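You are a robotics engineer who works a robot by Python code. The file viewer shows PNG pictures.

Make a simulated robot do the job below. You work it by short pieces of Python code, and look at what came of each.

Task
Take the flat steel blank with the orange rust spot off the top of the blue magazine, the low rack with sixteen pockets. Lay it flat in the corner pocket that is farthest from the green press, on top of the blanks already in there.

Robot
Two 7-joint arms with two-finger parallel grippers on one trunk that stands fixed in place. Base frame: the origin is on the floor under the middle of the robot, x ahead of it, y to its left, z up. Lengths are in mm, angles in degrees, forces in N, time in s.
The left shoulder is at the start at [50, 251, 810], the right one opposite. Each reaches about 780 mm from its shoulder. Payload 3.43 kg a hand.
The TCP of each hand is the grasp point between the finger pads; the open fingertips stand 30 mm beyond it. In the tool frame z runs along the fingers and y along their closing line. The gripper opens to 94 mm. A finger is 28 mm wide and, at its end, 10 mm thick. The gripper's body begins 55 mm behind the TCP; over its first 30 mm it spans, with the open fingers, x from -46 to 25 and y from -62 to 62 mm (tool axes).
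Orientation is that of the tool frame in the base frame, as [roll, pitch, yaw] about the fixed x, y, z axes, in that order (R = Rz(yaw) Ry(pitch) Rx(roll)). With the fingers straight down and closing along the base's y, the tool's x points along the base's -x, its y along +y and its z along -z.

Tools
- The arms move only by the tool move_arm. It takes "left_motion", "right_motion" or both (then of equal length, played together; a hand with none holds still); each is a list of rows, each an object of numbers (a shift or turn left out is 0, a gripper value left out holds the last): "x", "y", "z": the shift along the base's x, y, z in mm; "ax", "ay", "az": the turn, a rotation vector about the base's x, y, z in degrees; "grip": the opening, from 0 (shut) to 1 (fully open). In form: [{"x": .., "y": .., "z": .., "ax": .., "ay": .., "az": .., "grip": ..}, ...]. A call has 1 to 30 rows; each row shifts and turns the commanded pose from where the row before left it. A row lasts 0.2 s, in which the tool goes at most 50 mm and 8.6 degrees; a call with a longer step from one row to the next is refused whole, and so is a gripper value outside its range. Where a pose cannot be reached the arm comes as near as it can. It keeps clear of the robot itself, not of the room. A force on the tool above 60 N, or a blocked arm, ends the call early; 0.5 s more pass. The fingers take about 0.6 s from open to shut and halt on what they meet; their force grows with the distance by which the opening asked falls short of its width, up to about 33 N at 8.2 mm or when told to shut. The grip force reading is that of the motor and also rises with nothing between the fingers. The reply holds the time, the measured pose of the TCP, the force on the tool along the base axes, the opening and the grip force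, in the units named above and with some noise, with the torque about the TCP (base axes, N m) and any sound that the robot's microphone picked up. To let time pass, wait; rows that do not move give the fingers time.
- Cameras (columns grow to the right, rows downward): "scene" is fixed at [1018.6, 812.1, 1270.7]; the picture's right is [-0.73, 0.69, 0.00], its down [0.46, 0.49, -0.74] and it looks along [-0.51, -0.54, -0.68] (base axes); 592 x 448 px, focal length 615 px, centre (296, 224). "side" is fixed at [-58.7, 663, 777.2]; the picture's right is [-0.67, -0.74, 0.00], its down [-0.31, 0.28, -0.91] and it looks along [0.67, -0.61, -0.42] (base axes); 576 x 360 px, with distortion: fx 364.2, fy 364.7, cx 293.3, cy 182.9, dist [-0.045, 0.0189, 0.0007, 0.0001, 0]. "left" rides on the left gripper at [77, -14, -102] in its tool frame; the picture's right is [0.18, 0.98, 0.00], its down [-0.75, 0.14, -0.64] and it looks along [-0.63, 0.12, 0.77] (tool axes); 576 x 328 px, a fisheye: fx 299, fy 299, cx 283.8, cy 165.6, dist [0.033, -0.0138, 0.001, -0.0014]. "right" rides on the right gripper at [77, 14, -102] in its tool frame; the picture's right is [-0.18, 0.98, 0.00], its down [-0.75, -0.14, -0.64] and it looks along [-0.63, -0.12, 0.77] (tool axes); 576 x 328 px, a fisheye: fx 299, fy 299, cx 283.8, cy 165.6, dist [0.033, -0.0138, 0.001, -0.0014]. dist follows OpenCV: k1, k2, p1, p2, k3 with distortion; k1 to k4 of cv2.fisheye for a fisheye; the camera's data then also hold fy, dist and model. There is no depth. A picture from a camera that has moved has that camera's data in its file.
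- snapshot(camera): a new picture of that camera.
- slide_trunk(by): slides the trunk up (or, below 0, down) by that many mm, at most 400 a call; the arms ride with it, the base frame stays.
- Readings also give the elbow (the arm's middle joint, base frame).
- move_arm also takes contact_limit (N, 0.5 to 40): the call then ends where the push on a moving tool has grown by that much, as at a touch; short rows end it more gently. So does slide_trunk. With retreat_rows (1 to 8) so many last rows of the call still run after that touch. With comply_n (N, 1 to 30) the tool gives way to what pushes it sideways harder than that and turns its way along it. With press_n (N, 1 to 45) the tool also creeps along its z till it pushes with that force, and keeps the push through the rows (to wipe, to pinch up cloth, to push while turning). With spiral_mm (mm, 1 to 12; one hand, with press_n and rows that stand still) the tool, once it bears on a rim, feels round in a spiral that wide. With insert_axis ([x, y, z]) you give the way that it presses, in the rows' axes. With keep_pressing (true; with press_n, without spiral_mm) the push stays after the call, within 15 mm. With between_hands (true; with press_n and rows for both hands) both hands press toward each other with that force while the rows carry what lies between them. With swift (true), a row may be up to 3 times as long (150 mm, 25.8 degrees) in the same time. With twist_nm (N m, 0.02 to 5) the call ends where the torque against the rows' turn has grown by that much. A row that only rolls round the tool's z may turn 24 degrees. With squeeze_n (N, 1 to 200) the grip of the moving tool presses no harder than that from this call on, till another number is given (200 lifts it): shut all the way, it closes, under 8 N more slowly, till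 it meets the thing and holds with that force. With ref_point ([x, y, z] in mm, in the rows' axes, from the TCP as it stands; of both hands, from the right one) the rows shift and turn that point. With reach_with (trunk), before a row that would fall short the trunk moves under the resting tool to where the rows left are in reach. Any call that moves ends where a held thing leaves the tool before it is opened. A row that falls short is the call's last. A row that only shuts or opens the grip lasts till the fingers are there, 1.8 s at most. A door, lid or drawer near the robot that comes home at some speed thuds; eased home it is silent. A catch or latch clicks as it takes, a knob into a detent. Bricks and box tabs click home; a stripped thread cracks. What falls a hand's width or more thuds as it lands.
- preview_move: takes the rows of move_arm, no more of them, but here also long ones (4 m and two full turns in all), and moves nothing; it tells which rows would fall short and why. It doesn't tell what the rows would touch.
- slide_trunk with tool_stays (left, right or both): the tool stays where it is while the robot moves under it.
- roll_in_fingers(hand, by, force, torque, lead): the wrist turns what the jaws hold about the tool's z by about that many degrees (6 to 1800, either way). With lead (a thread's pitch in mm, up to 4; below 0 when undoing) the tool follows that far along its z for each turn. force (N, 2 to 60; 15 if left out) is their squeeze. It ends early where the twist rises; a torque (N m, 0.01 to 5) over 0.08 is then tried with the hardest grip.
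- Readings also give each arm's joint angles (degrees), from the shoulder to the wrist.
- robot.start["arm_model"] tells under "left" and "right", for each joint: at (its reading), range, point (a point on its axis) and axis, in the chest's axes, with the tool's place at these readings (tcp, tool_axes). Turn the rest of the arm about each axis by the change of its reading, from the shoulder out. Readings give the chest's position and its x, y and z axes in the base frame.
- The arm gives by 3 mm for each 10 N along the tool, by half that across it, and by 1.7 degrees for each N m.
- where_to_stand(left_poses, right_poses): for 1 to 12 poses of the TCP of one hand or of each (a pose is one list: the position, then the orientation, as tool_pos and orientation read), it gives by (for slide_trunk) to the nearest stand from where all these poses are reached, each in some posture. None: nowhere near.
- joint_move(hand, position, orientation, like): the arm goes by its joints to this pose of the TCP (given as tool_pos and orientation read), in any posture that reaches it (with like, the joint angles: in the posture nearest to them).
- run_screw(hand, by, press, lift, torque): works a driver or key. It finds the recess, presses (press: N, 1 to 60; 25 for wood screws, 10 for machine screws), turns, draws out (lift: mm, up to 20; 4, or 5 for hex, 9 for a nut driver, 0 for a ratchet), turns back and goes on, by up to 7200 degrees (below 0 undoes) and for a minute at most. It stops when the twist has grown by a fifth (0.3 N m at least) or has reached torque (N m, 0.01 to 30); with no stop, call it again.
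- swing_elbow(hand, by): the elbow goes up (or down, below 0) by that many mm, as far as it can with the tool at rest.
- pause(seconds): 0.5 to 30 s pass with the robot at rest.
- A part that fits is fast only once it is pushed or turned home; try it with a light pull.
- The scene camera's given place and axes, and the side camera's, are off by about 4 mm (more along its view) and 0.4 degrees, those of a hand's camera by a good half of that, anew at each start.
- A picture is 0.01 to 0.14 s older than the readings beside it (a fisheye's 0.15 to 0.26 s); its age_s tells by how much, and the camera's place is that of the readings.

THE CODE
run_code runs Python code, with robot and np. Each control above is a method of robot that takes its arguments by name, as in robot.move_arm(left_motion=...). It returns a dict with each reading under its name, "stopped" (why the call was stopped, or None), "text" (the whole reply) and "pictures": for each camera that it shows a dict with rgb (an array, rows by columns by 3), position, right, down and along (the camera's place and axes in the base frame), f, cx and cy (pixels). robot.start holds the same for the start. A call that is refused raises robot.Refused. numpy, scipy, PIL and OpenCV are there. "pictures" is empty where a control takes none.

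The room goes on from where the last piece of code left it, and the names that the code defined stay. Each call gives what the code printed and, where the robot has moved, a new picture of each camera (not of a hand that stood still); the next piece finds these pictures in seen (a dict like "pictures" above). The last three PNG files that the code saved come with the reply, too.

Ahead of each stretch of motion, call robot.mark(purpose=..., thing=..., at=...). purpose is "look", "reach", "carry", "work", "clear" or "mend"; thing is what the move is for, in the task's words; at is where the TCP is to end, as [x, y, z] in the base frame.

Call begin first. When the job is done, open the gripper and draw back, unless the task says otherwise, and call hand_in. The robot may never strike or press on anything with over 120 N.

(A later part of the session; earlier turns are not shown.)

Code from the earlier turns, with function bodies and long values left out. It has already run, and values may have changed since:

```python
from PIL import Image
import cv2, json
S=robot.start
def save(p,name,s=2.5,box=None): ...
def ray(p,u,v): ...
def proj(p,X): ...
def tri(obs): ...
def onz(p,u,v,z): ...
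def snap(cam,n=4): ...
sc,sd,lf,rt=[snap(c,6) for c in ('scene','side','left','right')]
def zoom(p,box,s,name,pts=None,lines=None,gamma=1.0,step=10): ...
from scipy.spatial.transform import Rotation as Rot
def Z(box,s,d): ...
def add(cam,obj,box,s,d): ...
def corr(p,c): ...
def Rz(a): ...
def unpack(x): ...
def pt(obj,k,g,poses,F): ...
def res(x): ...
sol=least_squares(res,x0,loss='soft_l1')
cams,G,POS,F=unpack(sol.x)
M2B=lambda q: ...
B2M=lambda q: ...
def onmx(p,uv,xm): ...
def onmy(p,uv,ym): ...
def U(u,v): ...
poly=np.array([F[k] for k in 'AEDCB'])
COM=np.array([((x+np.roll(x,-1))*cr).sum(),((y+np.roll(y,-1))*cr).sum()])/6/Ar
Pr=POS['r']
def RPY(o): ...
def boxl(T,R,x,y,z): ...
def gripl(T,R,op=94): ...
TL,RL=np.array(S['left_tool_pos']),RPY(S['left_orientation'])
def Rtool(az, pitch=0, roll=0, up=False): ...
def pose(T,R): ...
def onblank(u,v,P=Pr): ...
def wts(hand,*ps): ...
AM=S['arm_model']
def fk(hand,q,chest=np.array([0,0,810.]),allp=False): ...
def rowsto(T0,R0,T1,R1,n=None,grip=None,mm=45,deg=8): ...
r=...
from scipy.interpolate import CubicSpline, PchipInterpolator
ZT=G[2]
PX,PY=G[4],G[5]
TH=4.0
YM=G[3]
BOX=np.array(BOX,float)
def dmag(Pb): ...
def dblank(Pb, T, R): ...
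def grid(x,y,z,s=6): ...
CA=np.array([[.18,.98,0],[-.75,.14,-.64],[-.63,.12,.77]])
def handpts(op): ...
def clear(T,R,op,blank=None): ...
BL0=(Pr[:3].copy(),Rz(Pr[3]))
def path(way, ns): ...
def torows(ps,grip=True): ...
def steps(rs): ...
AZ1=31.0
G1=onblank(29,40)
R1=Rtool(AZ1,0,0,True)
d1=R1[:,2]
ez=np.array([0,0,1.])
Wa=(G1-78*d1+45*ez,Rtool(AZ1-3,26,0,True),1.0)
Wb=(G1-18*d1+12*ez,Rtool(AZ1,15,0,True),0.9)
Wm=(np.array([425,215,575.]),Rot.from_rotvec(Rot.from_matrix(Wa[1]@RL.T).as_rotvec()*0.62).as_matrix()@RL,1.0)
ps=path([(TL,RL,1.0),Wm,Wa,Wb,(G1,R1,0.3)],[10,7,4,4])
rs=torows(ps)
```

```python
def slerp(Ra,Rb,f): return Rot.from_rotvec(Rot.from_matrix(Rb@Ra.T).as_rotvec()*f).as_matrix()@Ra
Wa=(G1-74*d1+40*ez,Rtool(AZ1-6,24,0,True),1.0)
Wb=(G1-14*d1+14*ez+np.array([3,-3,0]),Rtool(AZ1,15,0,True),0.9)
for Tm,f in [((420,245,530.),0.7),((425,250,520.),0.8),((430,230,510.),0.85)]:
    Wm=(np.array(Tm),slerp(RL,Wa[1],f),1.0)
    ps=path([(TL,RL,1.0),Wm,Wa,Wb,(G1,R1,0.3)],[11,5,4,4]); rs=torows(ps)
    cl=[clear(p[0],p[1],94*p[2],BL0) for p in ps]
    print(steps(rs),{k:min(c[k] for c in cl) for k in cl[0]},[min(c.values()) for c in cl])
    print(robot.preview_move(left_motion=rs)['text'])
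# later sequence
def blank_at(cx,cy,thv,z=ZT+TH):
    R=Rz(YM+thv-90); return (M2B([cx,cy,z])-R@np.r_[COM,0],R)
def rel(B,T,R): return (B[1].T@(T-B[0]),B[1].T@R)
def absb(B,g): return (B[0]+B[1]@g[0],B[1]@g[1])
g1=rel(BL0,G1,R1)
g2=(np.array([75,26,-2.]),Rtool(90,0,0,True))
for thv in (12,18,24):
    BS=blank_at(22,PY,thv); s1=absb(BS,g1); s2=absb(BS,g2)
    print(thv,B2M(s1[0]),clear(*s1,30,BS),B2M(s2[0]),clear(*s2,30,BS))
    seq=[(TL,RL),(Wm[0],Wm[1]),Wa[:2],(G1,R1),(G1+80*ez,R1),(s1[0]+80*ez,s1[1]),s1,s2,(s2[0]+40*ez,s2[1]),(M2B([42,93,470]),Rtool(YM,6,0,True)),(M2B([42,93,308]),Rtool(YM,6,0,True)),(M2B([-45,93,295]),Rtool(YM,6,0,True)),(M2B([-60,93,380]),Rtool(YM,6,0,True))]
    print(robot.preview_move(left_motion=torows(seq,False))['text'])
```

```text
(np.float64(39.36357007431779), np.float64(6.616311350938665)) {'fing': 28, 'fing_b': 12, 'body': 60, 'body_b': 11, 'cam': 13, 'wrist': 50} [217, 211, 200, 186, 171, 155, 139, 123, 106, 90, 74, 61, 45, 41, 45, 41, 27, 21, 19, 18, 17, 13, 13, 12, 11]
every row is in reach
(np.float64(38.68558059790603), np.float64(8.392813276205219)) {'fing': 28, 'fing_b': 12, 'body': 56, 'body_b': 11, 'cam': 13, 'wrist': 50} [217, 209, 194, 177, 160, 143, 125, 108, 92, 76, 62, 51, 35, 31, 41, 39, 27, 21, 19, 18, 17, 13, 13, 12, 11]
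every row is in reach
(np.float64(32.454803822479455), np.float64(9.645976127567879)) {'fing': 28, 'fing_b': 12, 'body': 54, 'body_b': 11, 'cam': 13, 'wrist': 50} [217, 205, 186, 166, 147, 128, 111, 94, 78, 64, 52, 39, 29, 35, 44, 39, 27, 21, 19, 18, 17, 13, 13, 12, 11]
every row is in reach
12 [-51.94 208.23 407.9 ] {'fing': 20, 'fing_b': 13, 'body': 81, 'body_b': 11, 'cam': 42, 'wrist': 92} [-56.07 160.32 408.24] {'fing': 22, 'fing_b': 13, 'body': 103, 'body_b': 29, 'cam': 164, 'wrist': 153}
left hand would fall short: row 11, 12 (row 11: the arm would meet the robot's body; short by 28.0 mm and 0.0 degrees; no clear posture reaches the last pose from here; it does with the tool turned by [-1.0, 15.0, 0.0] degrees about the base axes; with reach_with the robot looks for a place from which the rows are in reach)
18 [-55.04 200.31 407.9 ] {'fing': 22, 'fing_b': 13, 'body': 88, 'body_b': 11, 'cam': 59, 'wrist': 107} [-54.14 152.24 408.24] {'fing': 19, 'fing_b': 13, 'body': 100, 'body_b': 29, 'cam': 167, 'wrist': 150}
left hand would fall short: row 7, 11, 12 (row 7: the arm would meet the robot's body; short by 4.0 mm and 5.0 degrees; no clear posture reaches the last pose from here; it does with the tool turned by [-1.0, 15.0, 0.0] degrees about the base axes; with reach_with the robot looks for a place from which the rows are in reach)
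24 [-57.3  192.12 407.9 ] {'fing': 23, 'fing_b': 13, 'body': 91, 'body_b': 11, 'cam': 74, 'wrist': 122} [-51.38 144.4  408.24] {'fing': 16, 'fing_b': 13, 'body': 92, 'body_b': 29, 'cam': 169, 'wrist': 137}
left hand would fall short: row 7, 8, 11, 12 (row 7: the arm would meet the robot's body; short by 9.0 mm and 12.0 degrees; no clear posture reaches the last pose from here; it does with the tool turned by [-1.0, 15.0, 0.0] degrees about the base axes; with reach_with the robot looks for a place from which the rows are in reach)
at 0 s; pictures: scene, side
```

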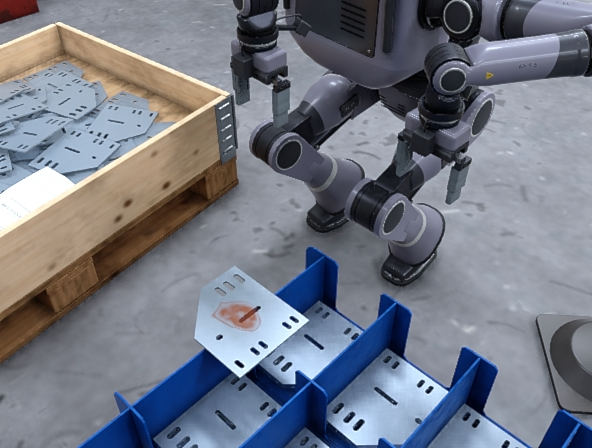

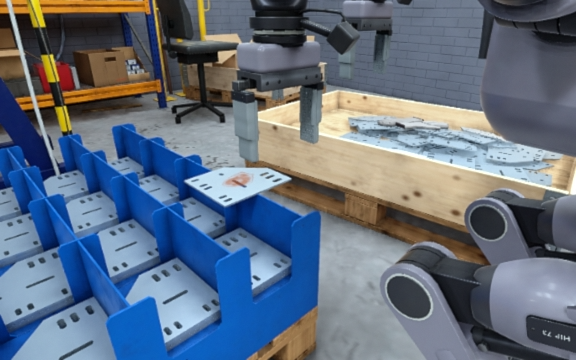

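```python
Wm=(np.array([420,245,530.]),slerp(RL,Wa[1],0.7),1.0)
BS=blank_at(22,PY,11); s1=absb(BS,g1); s2=absb(BS,g2)
for hd,ph in [(-8,8),(-15,6),(-20,8)]:
    seq=[(TL,RL),(Wm[0],Wm[1]),Wa[:2],(G1,R1),(G1+80*ez,R1),(s1[0]+80*ez,s1[1]),s1,s2,(s2[0]+40*ez,s2[1]),(M2B([42,95,470]),Rtool(YM,6,0,True)),(M2B([42,95,306]),Rtool(YM,6,0,True)),(M2B([-18,98,303]),Rtool(YM+hd*.7,ph,0,True)),(M2B([-38,104,293]),Rtool(YM+hd,ph,0,True)),(M2B([-55,125,440]),Rtool(YM+hd,20,0,True))]
    print(hd,ph,robot.preview_move(left_motion=torows(seq,False))['text'])
```

```text
-8 8 every row is in reach
-15 6 every row is in reach
-20 8 every row is in reach
at 0 s; pictures: scene, side
```

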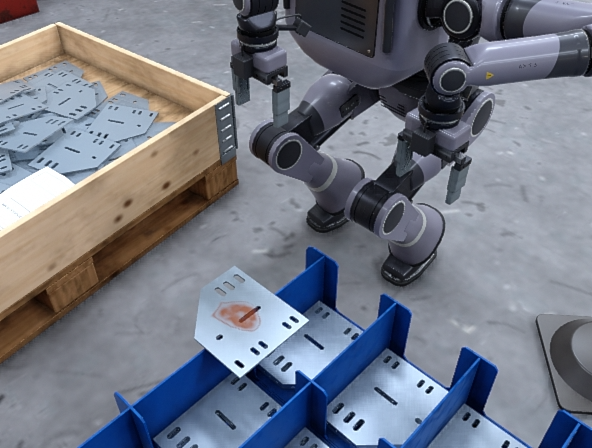

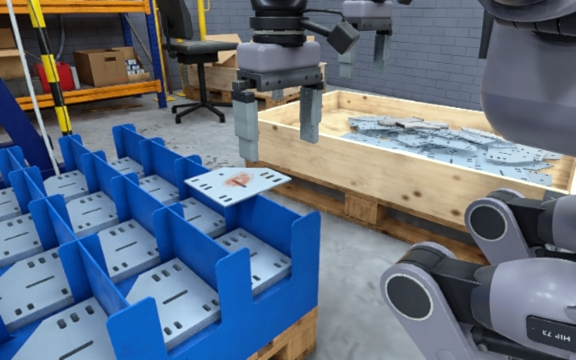

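```python
def view(p,az,el,fov,W=700,H=600):
    a,e=np.radians([az,el]); al=np.array([np.cos(a)*np.cos(e),np.sin(a)*np.cos(e),np.sin(e)]); ri=np.array([np.sin(a),-np.cos(a),0]); dn=np.cross(al,ri)
    f=W/2/np.tan(np.radians(fov/2)); u,v=np.meshgrid(np.arange(W)-W/2,np.arange(H)-H/2)
    D=al*f+u.reshape(-1,1)*ri+v.reshape(-1,1)*dn
    q=proj(p,p['position']+D).reshape(H,W,2).astype(np.float32)
    return cv2.remap(p['rgb'],q[...,0],q[...,1],cv2.INTER_CUBIC)
Image.fromarray(np.hstack([view(cams['lf'],62,-22,50),view(cams['rt'],36,-18,50)])).save('a.png')
for n in ('lf','rt'):
    a=cams[n]['rgb'].astype(int); m=(a[...,1]>a[...,0]+12)&(a[...,1]>a[...,2]+15); m[:200]=False; m[:,:480]=False
    vs,us=np.nonzero(m); D=np.array([ray(cams[n],u,v)[1] for u,v in zip(us[::5],vs[::5])])
    az=np.degrees(np.arctan2(D[:,1],D[:,0])); el=np.degrees(np.arcsin(D[:,2]))
    print(n,np.percentile(az,[2,50,98]),np.percentile(el,[2,50,98]))
    i=np.argsort(el)[len(el)//50]; o=cams[n]['position']; print(' lowest on floor',o-D[i]*o[2]/D[i][2])
print([M2B([(i+.5)*PX,(j+.5)*PY,0]).round() for i in (0,3) for j in (0,3)])
```

```text
lf [55.15 57.12 59.67] [-17.07 -10.51  -7.13]
 lowest on floor [1522.37 2379.79    0.  ]
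rt [37.11 41.45 47.08] [-17.04 -13.84  -5.17]
 lowest on floor [2078.94 1989.71    0.  ]
[array([503., 322.,   0.]), array([477., 845.,   0.]), array([1191.,  356.,    0.]), array([1165.,  879.,    0.])]
at 0 s; pictures: a.png
```

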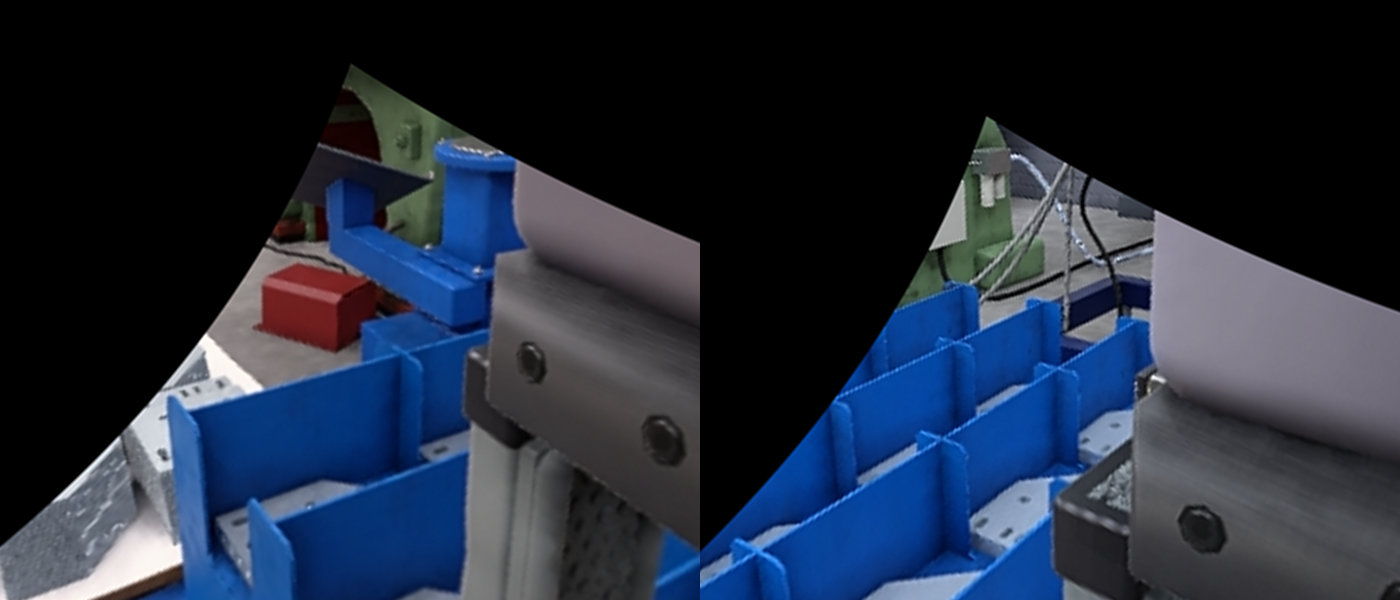

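```python
CMD=[TL.copy(),RL.copy(),1.0]
def go(ps,grip=True,**kw):
    global last
    rs=torows(ps,grip); a,b=steps(rs); assert a<=50 and b<=8.6,(a,b)
    last=robot.move_arm(left_motion=rs,**kw)
    CMD[:]=[np.array(ps[-1][0]),ps[-1][1],ps[-1][2]]
    T,R=meas(last)
    print('stopped',last['stopped'],'t',last['t'],'T',T,'Tm',B2M(T),'err',T-CMD[0],Rot.from_matrix(R@CMD[1].T).as_rotvec(degrees=True))
    print('F',last['left_contact_force'],'M',last['left_moment'],'op',last['left_opening'],last['left_grip_force'],'q',last['left_joint angles'],'chest',last['chest position'])
    return last
def meas(r): return np.array(r['left_tool_pos']),RPY(r['left_orientation'])
ps=path([(TL,RL,1.0),Wm,Wa,Wb],[11,5,4])
print(steps(torows(ps)),[min(clear(p[0],p[1],94*p[2],BL0).values()) for p in ps])
assert robot.preview_move(left_motion=torows(ps))['every row is in reach']
robot.mark(purpose='reach',thing='steel blank with the rust spot',at=G1.round().tolist())
r=go(ps); print(r['text'])
CC={n:sol.x[6*i:6*i+6] for i,n in enumerate(('scene','side'))}
def look(n=3):
    global sc,sd
    sc=corr(snap('scene',n),CC['scene']); sd=corr(snap('side',n),CC['side'])
def outline(B,c='yellow'): return [([B[0]+B[1]@np.r_[F[k],0] for k in 'AEDCBA'],c)]
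def handl(T,R,op):
    L=gripl(T,R,op)[:24]
    Rc=R@CA.T
    return L+[(l,'lime') for l in boxl(T,R,(-25,25),(-48,48),(-102,-55))]+[(l,'cyan') for l in boxl(T+R@[77,-14,-102],Rc,(-13,13),(-13,13),(-25,0))]
look(); T,R=meas(r)
zoom(sc,(180,160,380,390),5,'a.png',lines=handl(T,R,r['left_opening'])+outline(BL0)); zoom(sd,(170,100,390,280),6,'b.png',lines=handl(T,R,r['left_opening'])+outline(BL0))
```

```text
(np.float64(39.36357007431779), np.float64(6.572374091757282)) [217, 211, 200, 186, 171, 155, 139, 123, 106, 90, 74, 61, 45, 41, 45, 41, 27, 22, 22, 22, 17]
Traceback (most recent call last):
  File "code14", line 15, in <module>
    assert robot.preview_move(left_motion=torows(ps))['every row is in reach']
           ~~~~~~~~~~~~~~~~~~~~~~~~~~~~~~~~~~~~~~~~~~^^^^^^^^^^^^^^^^^^^^^^^^^
AssertionError
at 0 s; pictures: scene, side
```

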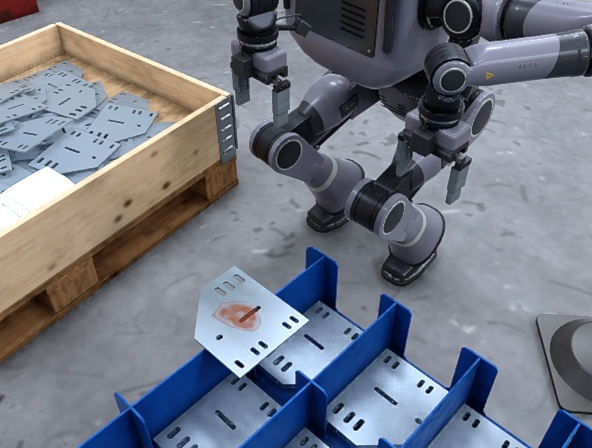

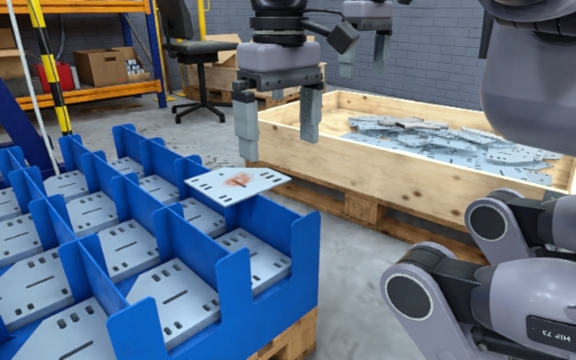

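```python
def prev(ps):
    t=robot.preview_move(left_motion=torows(ps))['text']; print(t); return t.strip()=='every row is in reach'
CC={n:sol.x[6*i:6*i+6] for i,n in enumerate(('scene','side'))}
def look(n=3):
    global sc,sd
    sc=corr(snap('scene',n),CC['scene']); sd=corr(snap('side',n),CC['side'])
def outline(B,c='yellow'): return [([B[0]+B[1]@np.r_[F[k],0] for k in 'AEDCBA'],c)]
def handl(T,R,op):
    L=gripl(T,R,op)[:12]
    Rc=R@CA.T
    return L+[(l,'lime') for l in boxl(T,R,(-25,25),(-48,48),(-102,-55))]+[(l,'cyan') for l in boxl(T+R@[77,-14,-102],Rc,(-13,13),(-13,13),(-25,0))]
if prev(ps):
    robot.mark(purpose='reach',thing='steel blank with the rust spot',at=G1.round().tolist())
    r=go(ps)
    look(); T,R=meas(r)
    zoom(sc,(180,160,380,390),5,'a.png',lines=handl(T,R,r['left_opening'])+outline(BL0)); zoom(sd,(170,100,390,280),6,'b.png',lines=handl(T,R,r['left_opening'])+outline(BL0))
```

```text
every row is in reach
stopped None t 5.2 T [557.3 160.3 422.7] Tm [161.16 -76.53 422.7 ] err [-0.05  0.38  0.46] [-0.31 -0.07 -0.2 ]
F [-0.1, -0.5, 0.5] M [-0.03, 0.03, -0.02] op 90.2 0.1 q [46.7, 10.2, -91.4, 63.2, -21.8, -86.0, 25.4] chest [-0.1, -0.3, 812.1]
at 5 s; pictures: scene, left, side, a.png, b.png
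```

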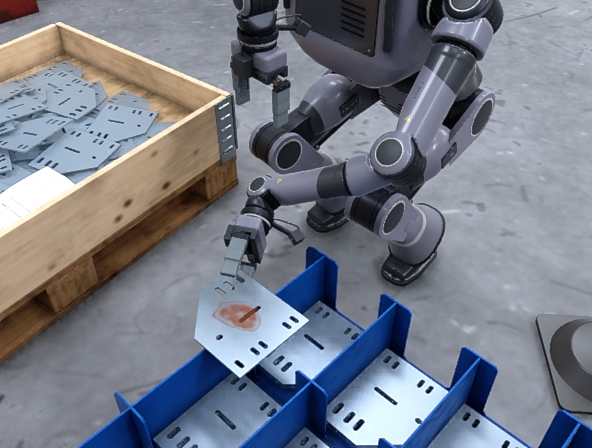

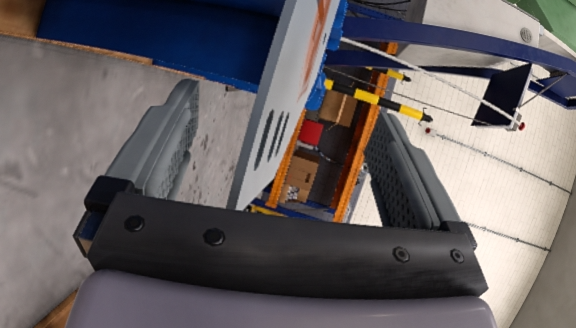

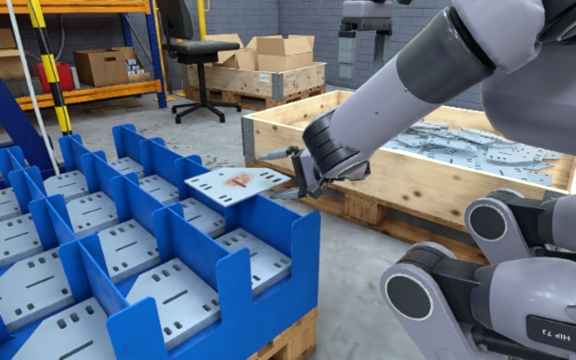

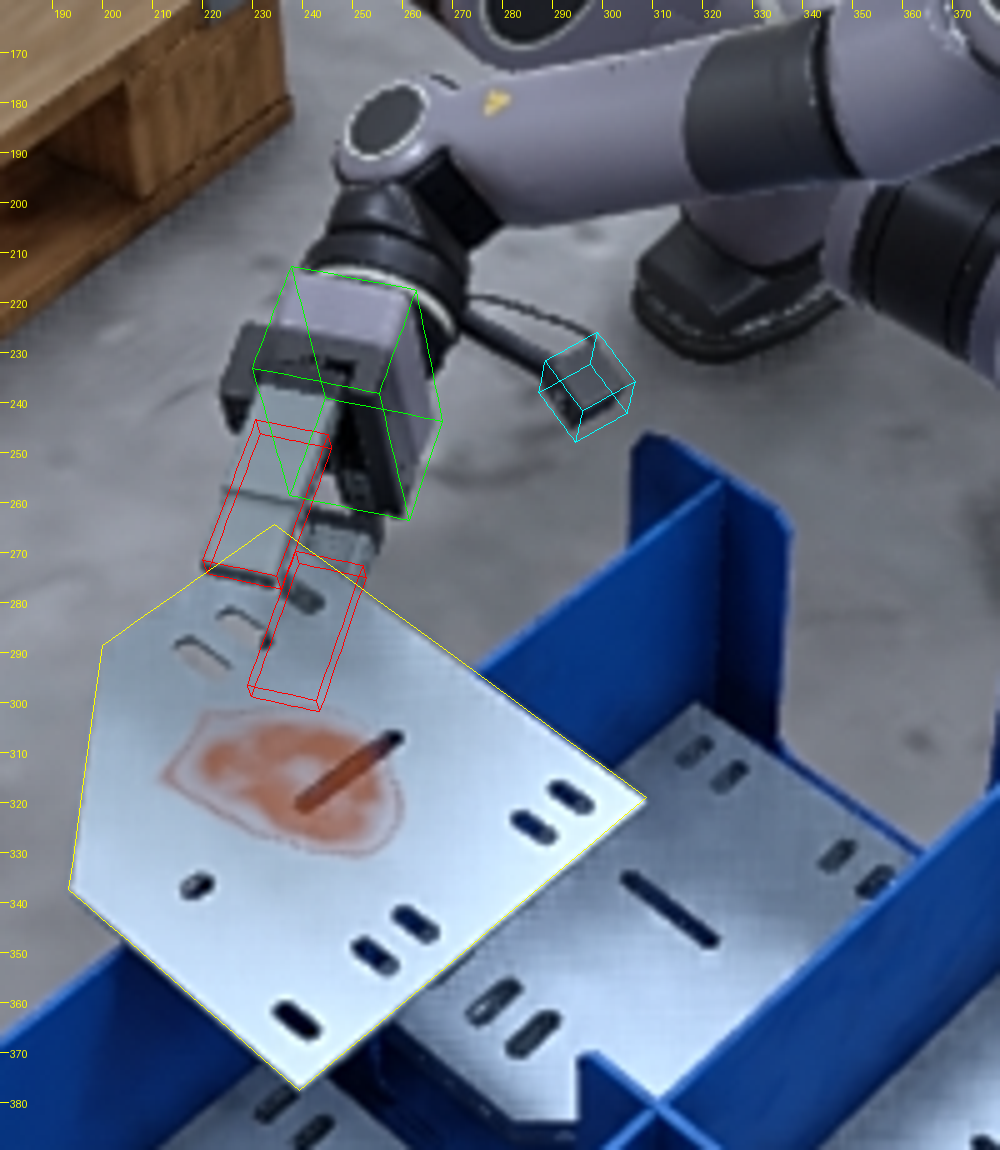

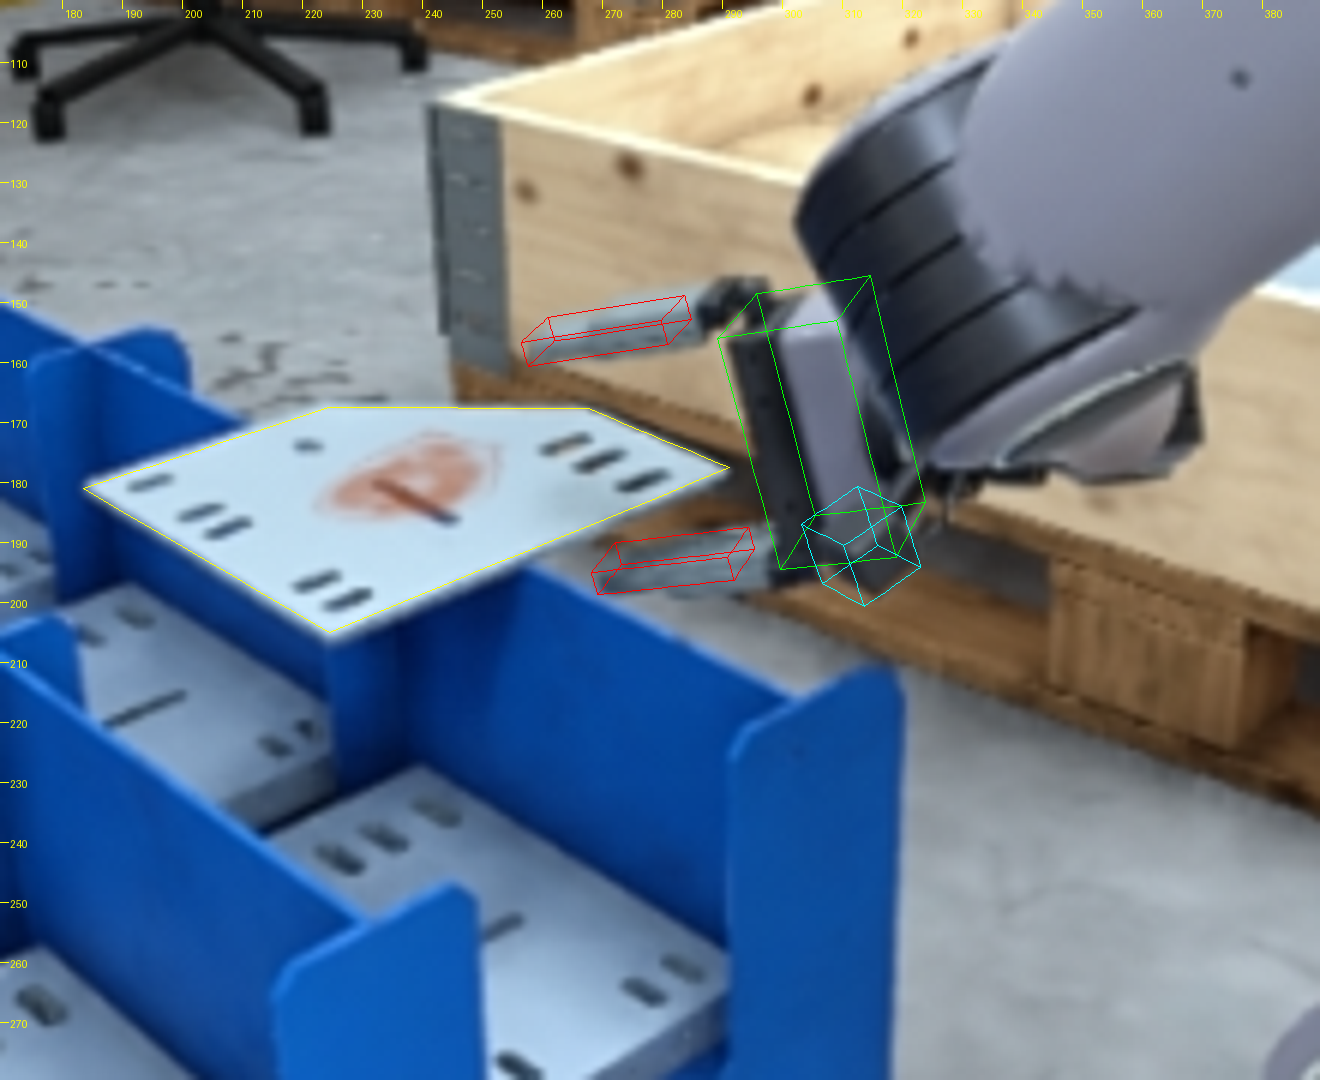

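```python
lf=snap('left',4)
c0=sol.x[12:18]
# carry the hand camera's mount correction over in the tool frame
cl_t=np.r_[RL.T@c0[:3],RL.T@c0[3:]]
def lcam(p,R): return corr(p,np.r_[R@cl_t[:3],R@cl_t[3:]])
lfc=lcam(lf,R)
BLb=(BL0[0]-TH*ez,BL0[1])
zoom(lfc,(160,0,420,230),5,'a.png',lines=outline(BL0)+outline(BLb,'red')+gripl(T,R,last['left_opening'])[:12])
print(lf['position'],T,robot.snapshot(camera='side').keys())
```

```text
[430.  174.5 436.3] [557.3 160.3 422.7] dict_keys(['stopped', 'text', 'taken', 'pictures'])
at 5 s; pictures: a.png
```

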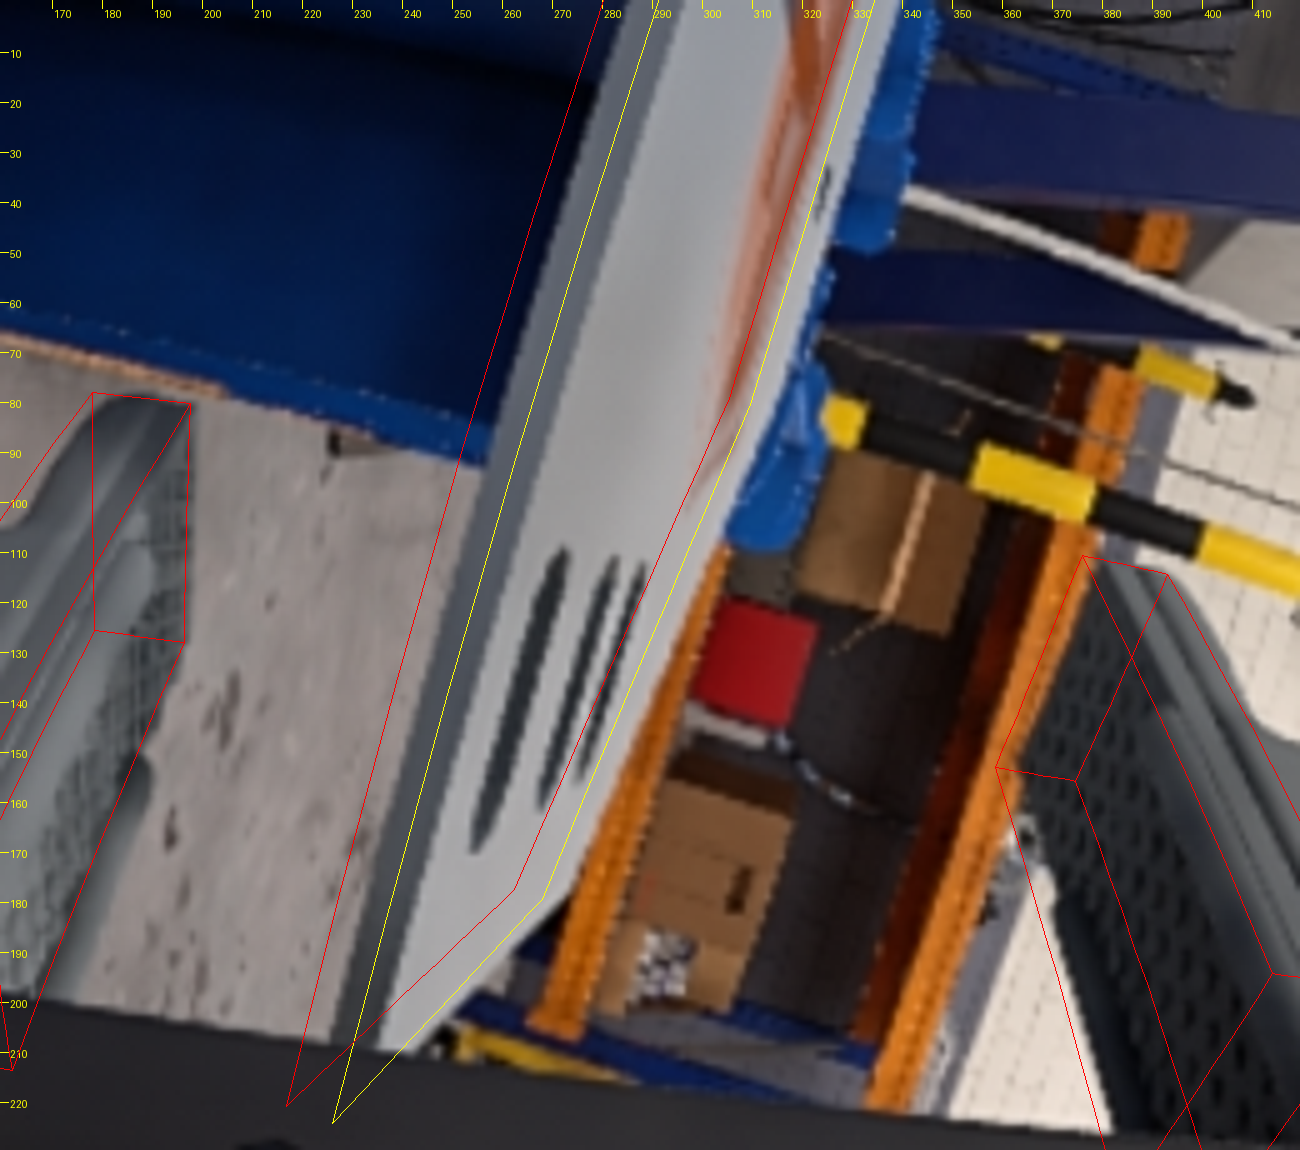

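```python
DZ=2.0
BL0=(BL0[0]+DZ*ez,BL0[1]); BOX[:,:,2]+=DZ; ZT+=DZ
G1[2]=ZT+TH/2
ps=path([tuple(CMD),(G1-4*d1+3*ez+np.array([1,-1,0]),Rtool(AZ1,5,0,True),0.45),(G1,R1,0.25)],[3,3])
ps.append((G1,R1,0.0))
print([clear(p[0],p[1],max(8,94*p[2]),BL0) for p in ps])
if prev(ps):
    r=go(ps)
    look(); T,R=meas(r)
    zoom(sc,(180,160,380,390),5,'a.png',lines=handl(T,R,r['left_opening'])+outline(BL0))
```

```text
[{'fing': 53, 'fing_b': 21, 'body': 75, 'body_b': 27, 'cam': 15, 'wrist': 73}, {'fing': 44, 'fing_b': 19, 'body': 75, 'body_b': 22, 'cam': 11, 'wrist': 65}, {'fing': 38, 'fing_b': 17, 'body': 74, 'body_b': 17, 'cam': 12, 'wrist': 59}, {'fing': 34, 'fing_b': 13, 'body': 72, 'body_b': 15, 'cam': 13, 'wrist': 55}, {'fing': 31, 'fing_b': 13, 'body': 71, 'body_b': 13, 'cam': 14, 'wrist': 53}, {'fing': 29, 'fing_b': 12, 'body': 70, 'body_b': 11, 'cam': 14, 'wrist': 51}, {'fing': 28, 'fing_b': 9, 'body': 69, 'body_b': 11, 'cam': 14, 'wrist': 50}, {'fing': 28, 'fing_b': 2, 'body': 69, 'body_b': 11, 'cam': 14, 'wrist': 50}]
every row is in reach
stopped None t 7.6 T [563.9 169.6 410.5] Tm [168.21 -67.56 410.5 ] err [-2.45 -0.53  0.26] [ 0.12 -0.39 -0.1 ]
F [-2.7, -0.5, 2.1] M [-0.03, -0.19, 0.02] op 8.4 32.4 q [43.8, 1.1, -97.0, 40.4, -34.0, -85.3, 38.2] chest [-0.3, -0.4, 812.2]
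at 8 s; pictures: scene, left, side, a.png
```

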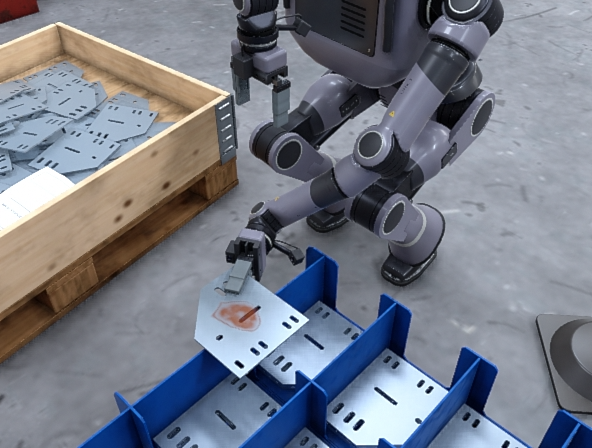

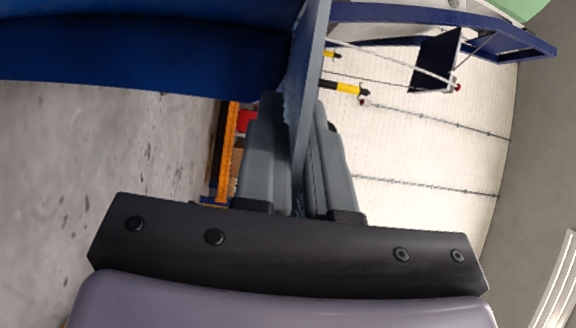

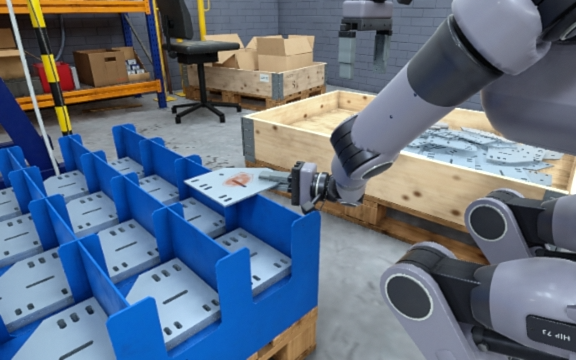

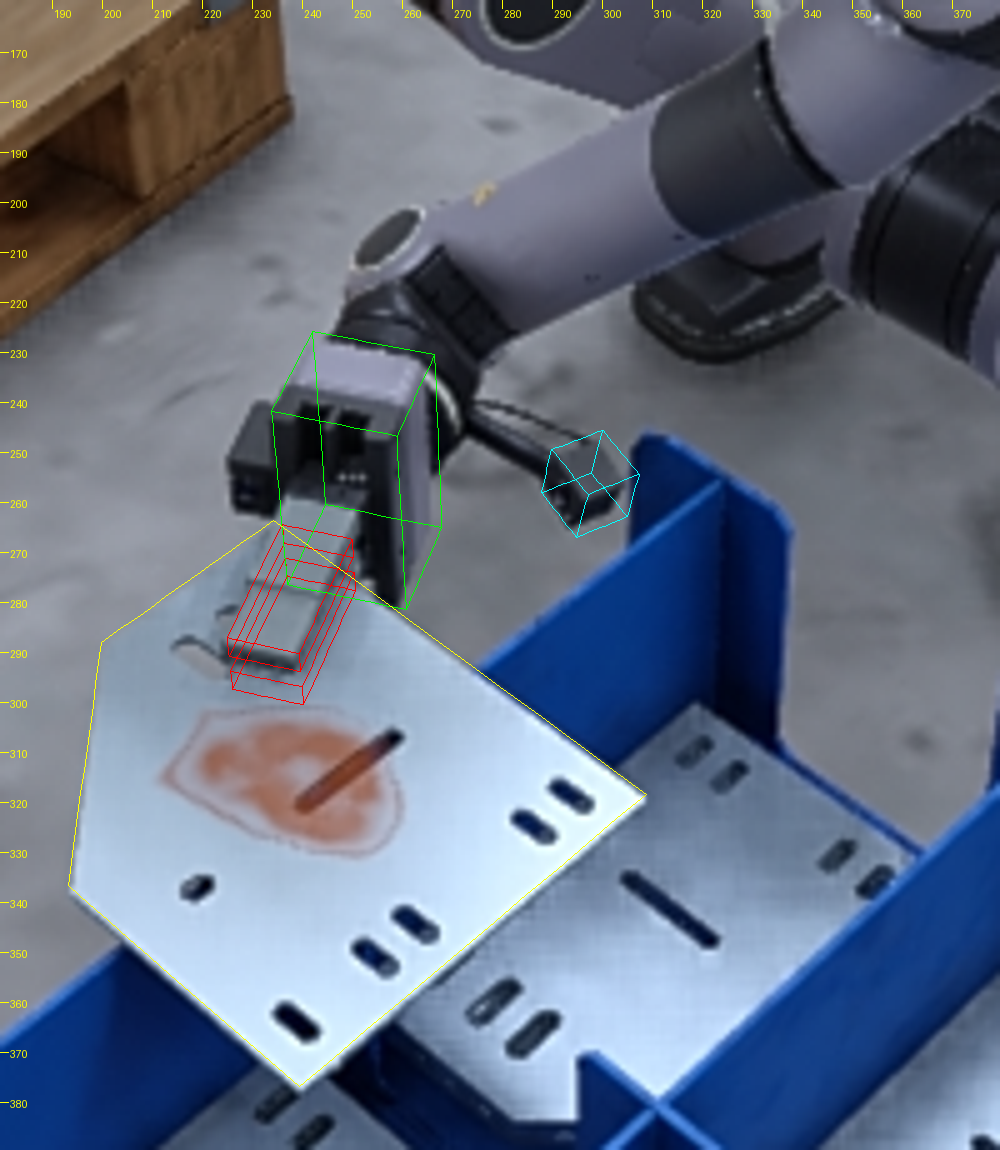

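```python
r=robot.pause(seconds=0.5); print(r['text'])
T,R=meas(r); lf=snap('left',4); lfc=lcam(lf,R)
BLb=(BL0[0]-TH*ez,BL0[1])
zoom(lfc,(210,0,400,230),5,'a.png',gamma=0.6); zoom(lfc,(210,0,400,230),5,'b.png',gamma=0.6,lines=outline(BL0)+outline(BLb,'lime')+gripl(T,R,r['left_opening'])[:12])
```

```text
t: 8.1
left_tool_pos: [563.9, 169.6, 410.4]
left_orientation: [89.5, 0.1, 121.1]
left_contact_force: [-1.7, -1.1, 1.4]
left_mean force: [-1.86, -1.54, 2.21]
left_moment: [-0.05, -0.21, 0.01]
left_opening: 8.4
left_grip_force: 32.7
left_joint angles: [43.8, 1.0, -97.0, 40.2, -34.0, -85.3, 38.3]
left_elbow: [253.2, 237.0, 593.4]
right_tool_pos: [397.8, 64.8, 693.7]
right_orientation: [179.9, 0.1, 180.0]
right_contact_force: [-1.0, 0.0, 1.2]
right_mean force: [0.0, -0.17, 0.41]
right_moment: [0.0, -0.02, 0.04]
right_opening: 93.8
right_grip_force: 0.1
right_joint angles: [109.5, -3.1, -99.2, 79.7, -68.9, 83.9, -100.0]
right_elbow: [328.6, -217.7, 907.1]
trunk travel left (down, up): [-25.0, 407.0]
chest position: [-0.3, -0.3, 812.1]
chest axes: [[1.0, 0.0, 0.0003], [0.0, 1.0, 0.0001], [-0.0003, -0.0001, 1.0]]
at 8 s; pictures: scene, side, a.png, b.png
```

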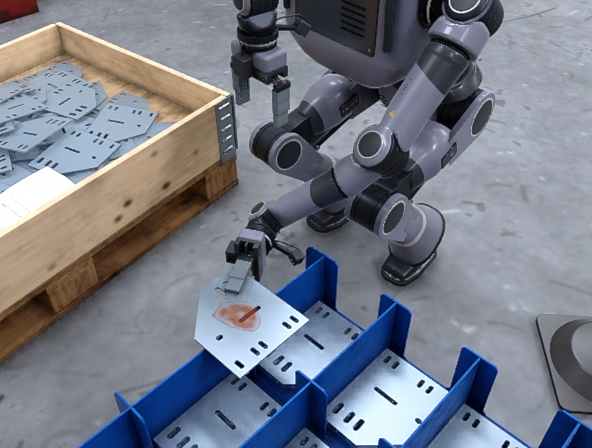

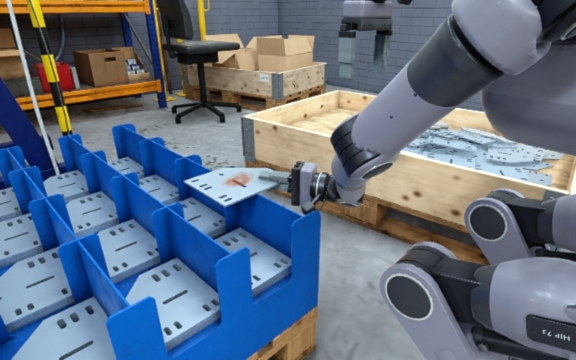

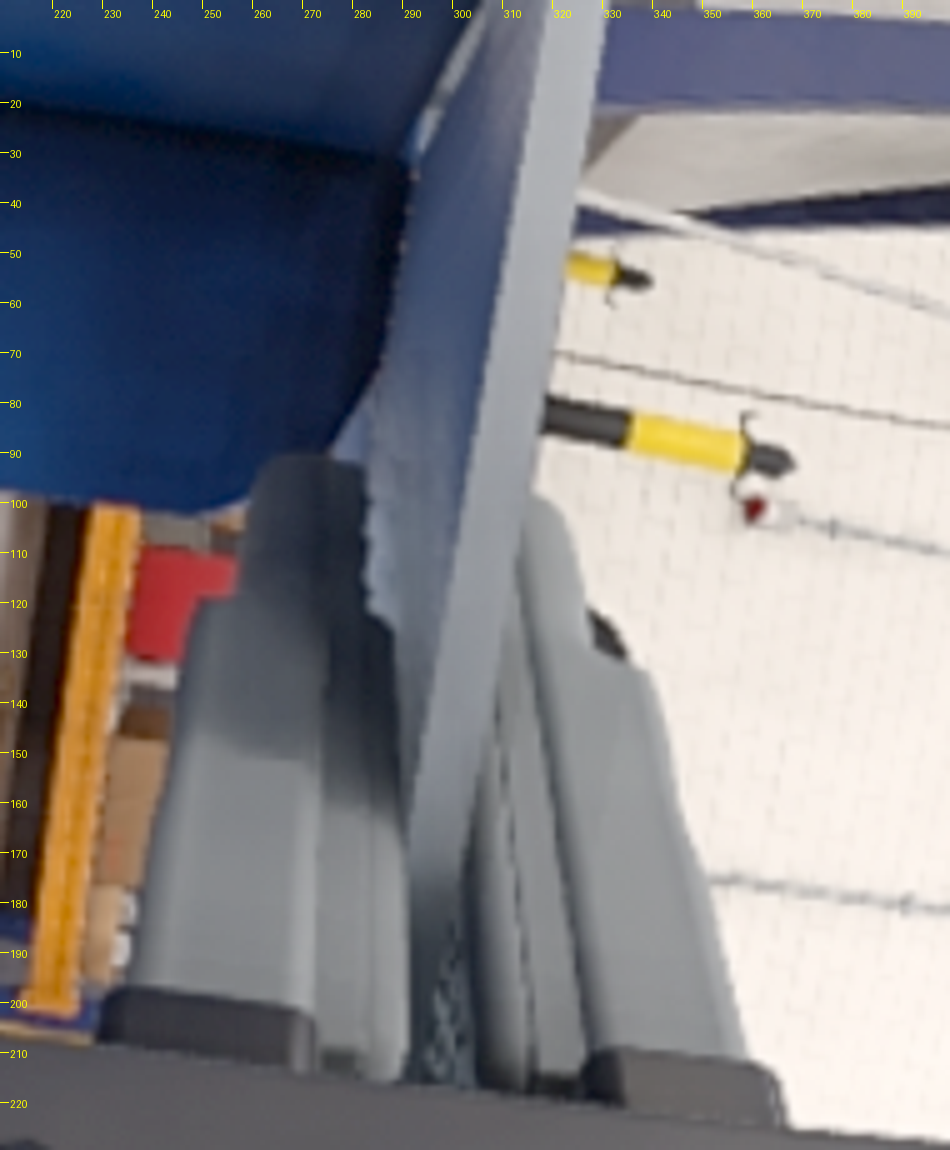

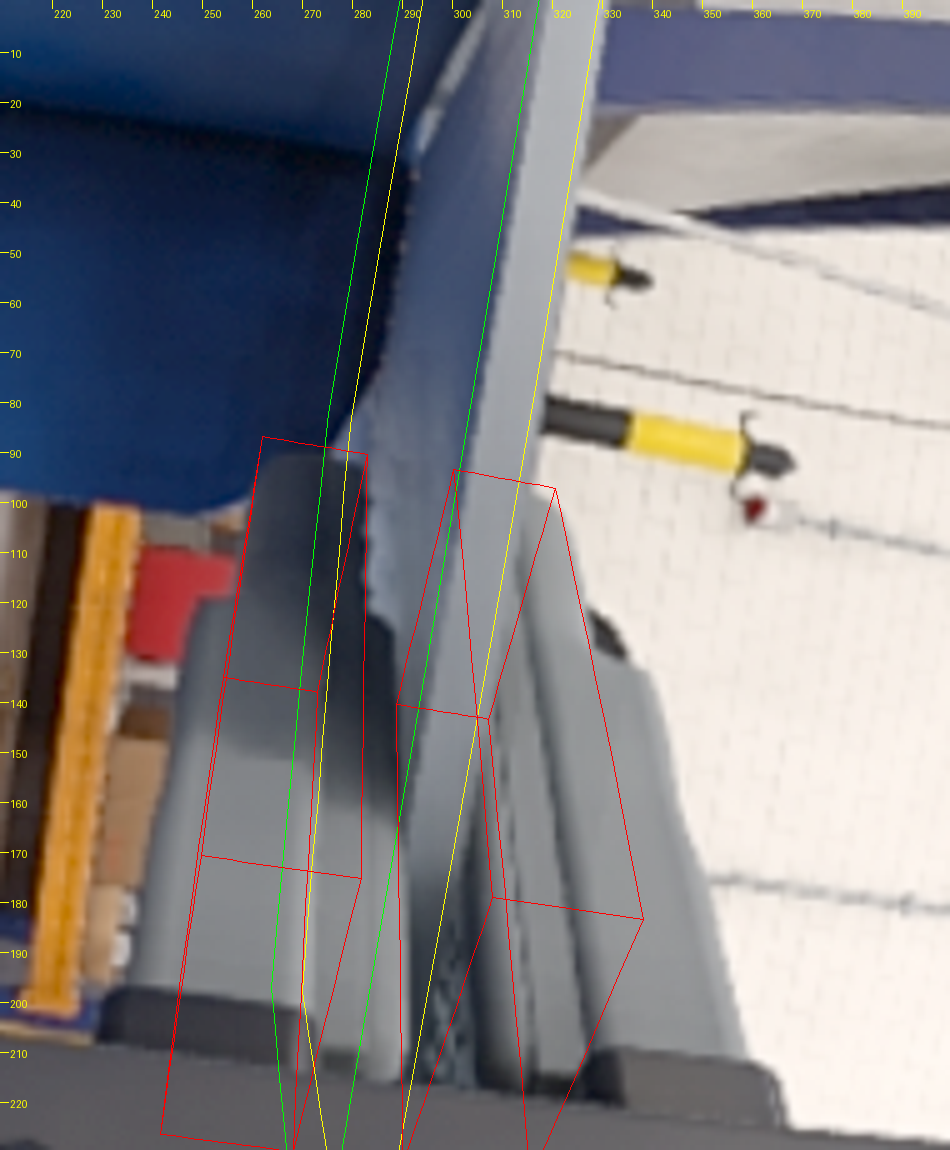

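```python
Tg,Rg=meas(r)
g1=rel(BL0,Tg,Rg); print(g1[0])
robot.mark(purpose='carry',thing='steel blank with the rust spot',at=(G1+60*ez).round().tolist())
ps=[(G1+h*ez,R1,0.0) for h in (0,3,9,19,32,45,55,60,60,60)]
if prev(ps):
    r=go(ps); print(r.get('left_mean force'))
    look(); T,R=meas(r)
    Bh=(T-R@g1[1].T@g1[0],R@g1[1].T)
    lf=snap('left',3); lfc=lcam(lf,R)
    zoom(sc,(170,180,350,380),5,'a.png',lines=outline(Bh)); zoom(sd,(160,110,330,230),7,'b.png',lines=outline(Bh))
    zoom(lfc,(210,0,400,230),4,'c.png',gamma=0.6,lines=outline(Bh))
```

```text
[26.53 39.59 -2.19]
every row is in reach
stopped None t 11.0 T [567.6 171.1 470.9] Tm [171.98 -66.25 470.9 ] err [1.25 0.97 0.66] [-0.27  0.07  0.1 ]
F [-0.2, -0.1, -9.4] M [-0.6, 0.33, -0.02] op 8.4 33.1 q [49.9, 10.7, -96.3, 63.0, -30.3, -93.4, 28.2] chest [1.1, 0.3, 810.2]
[-0.12, 0.09, -8.54]
at 11 s; pictures: scene, left, side, a.png, b.png, c.png
```

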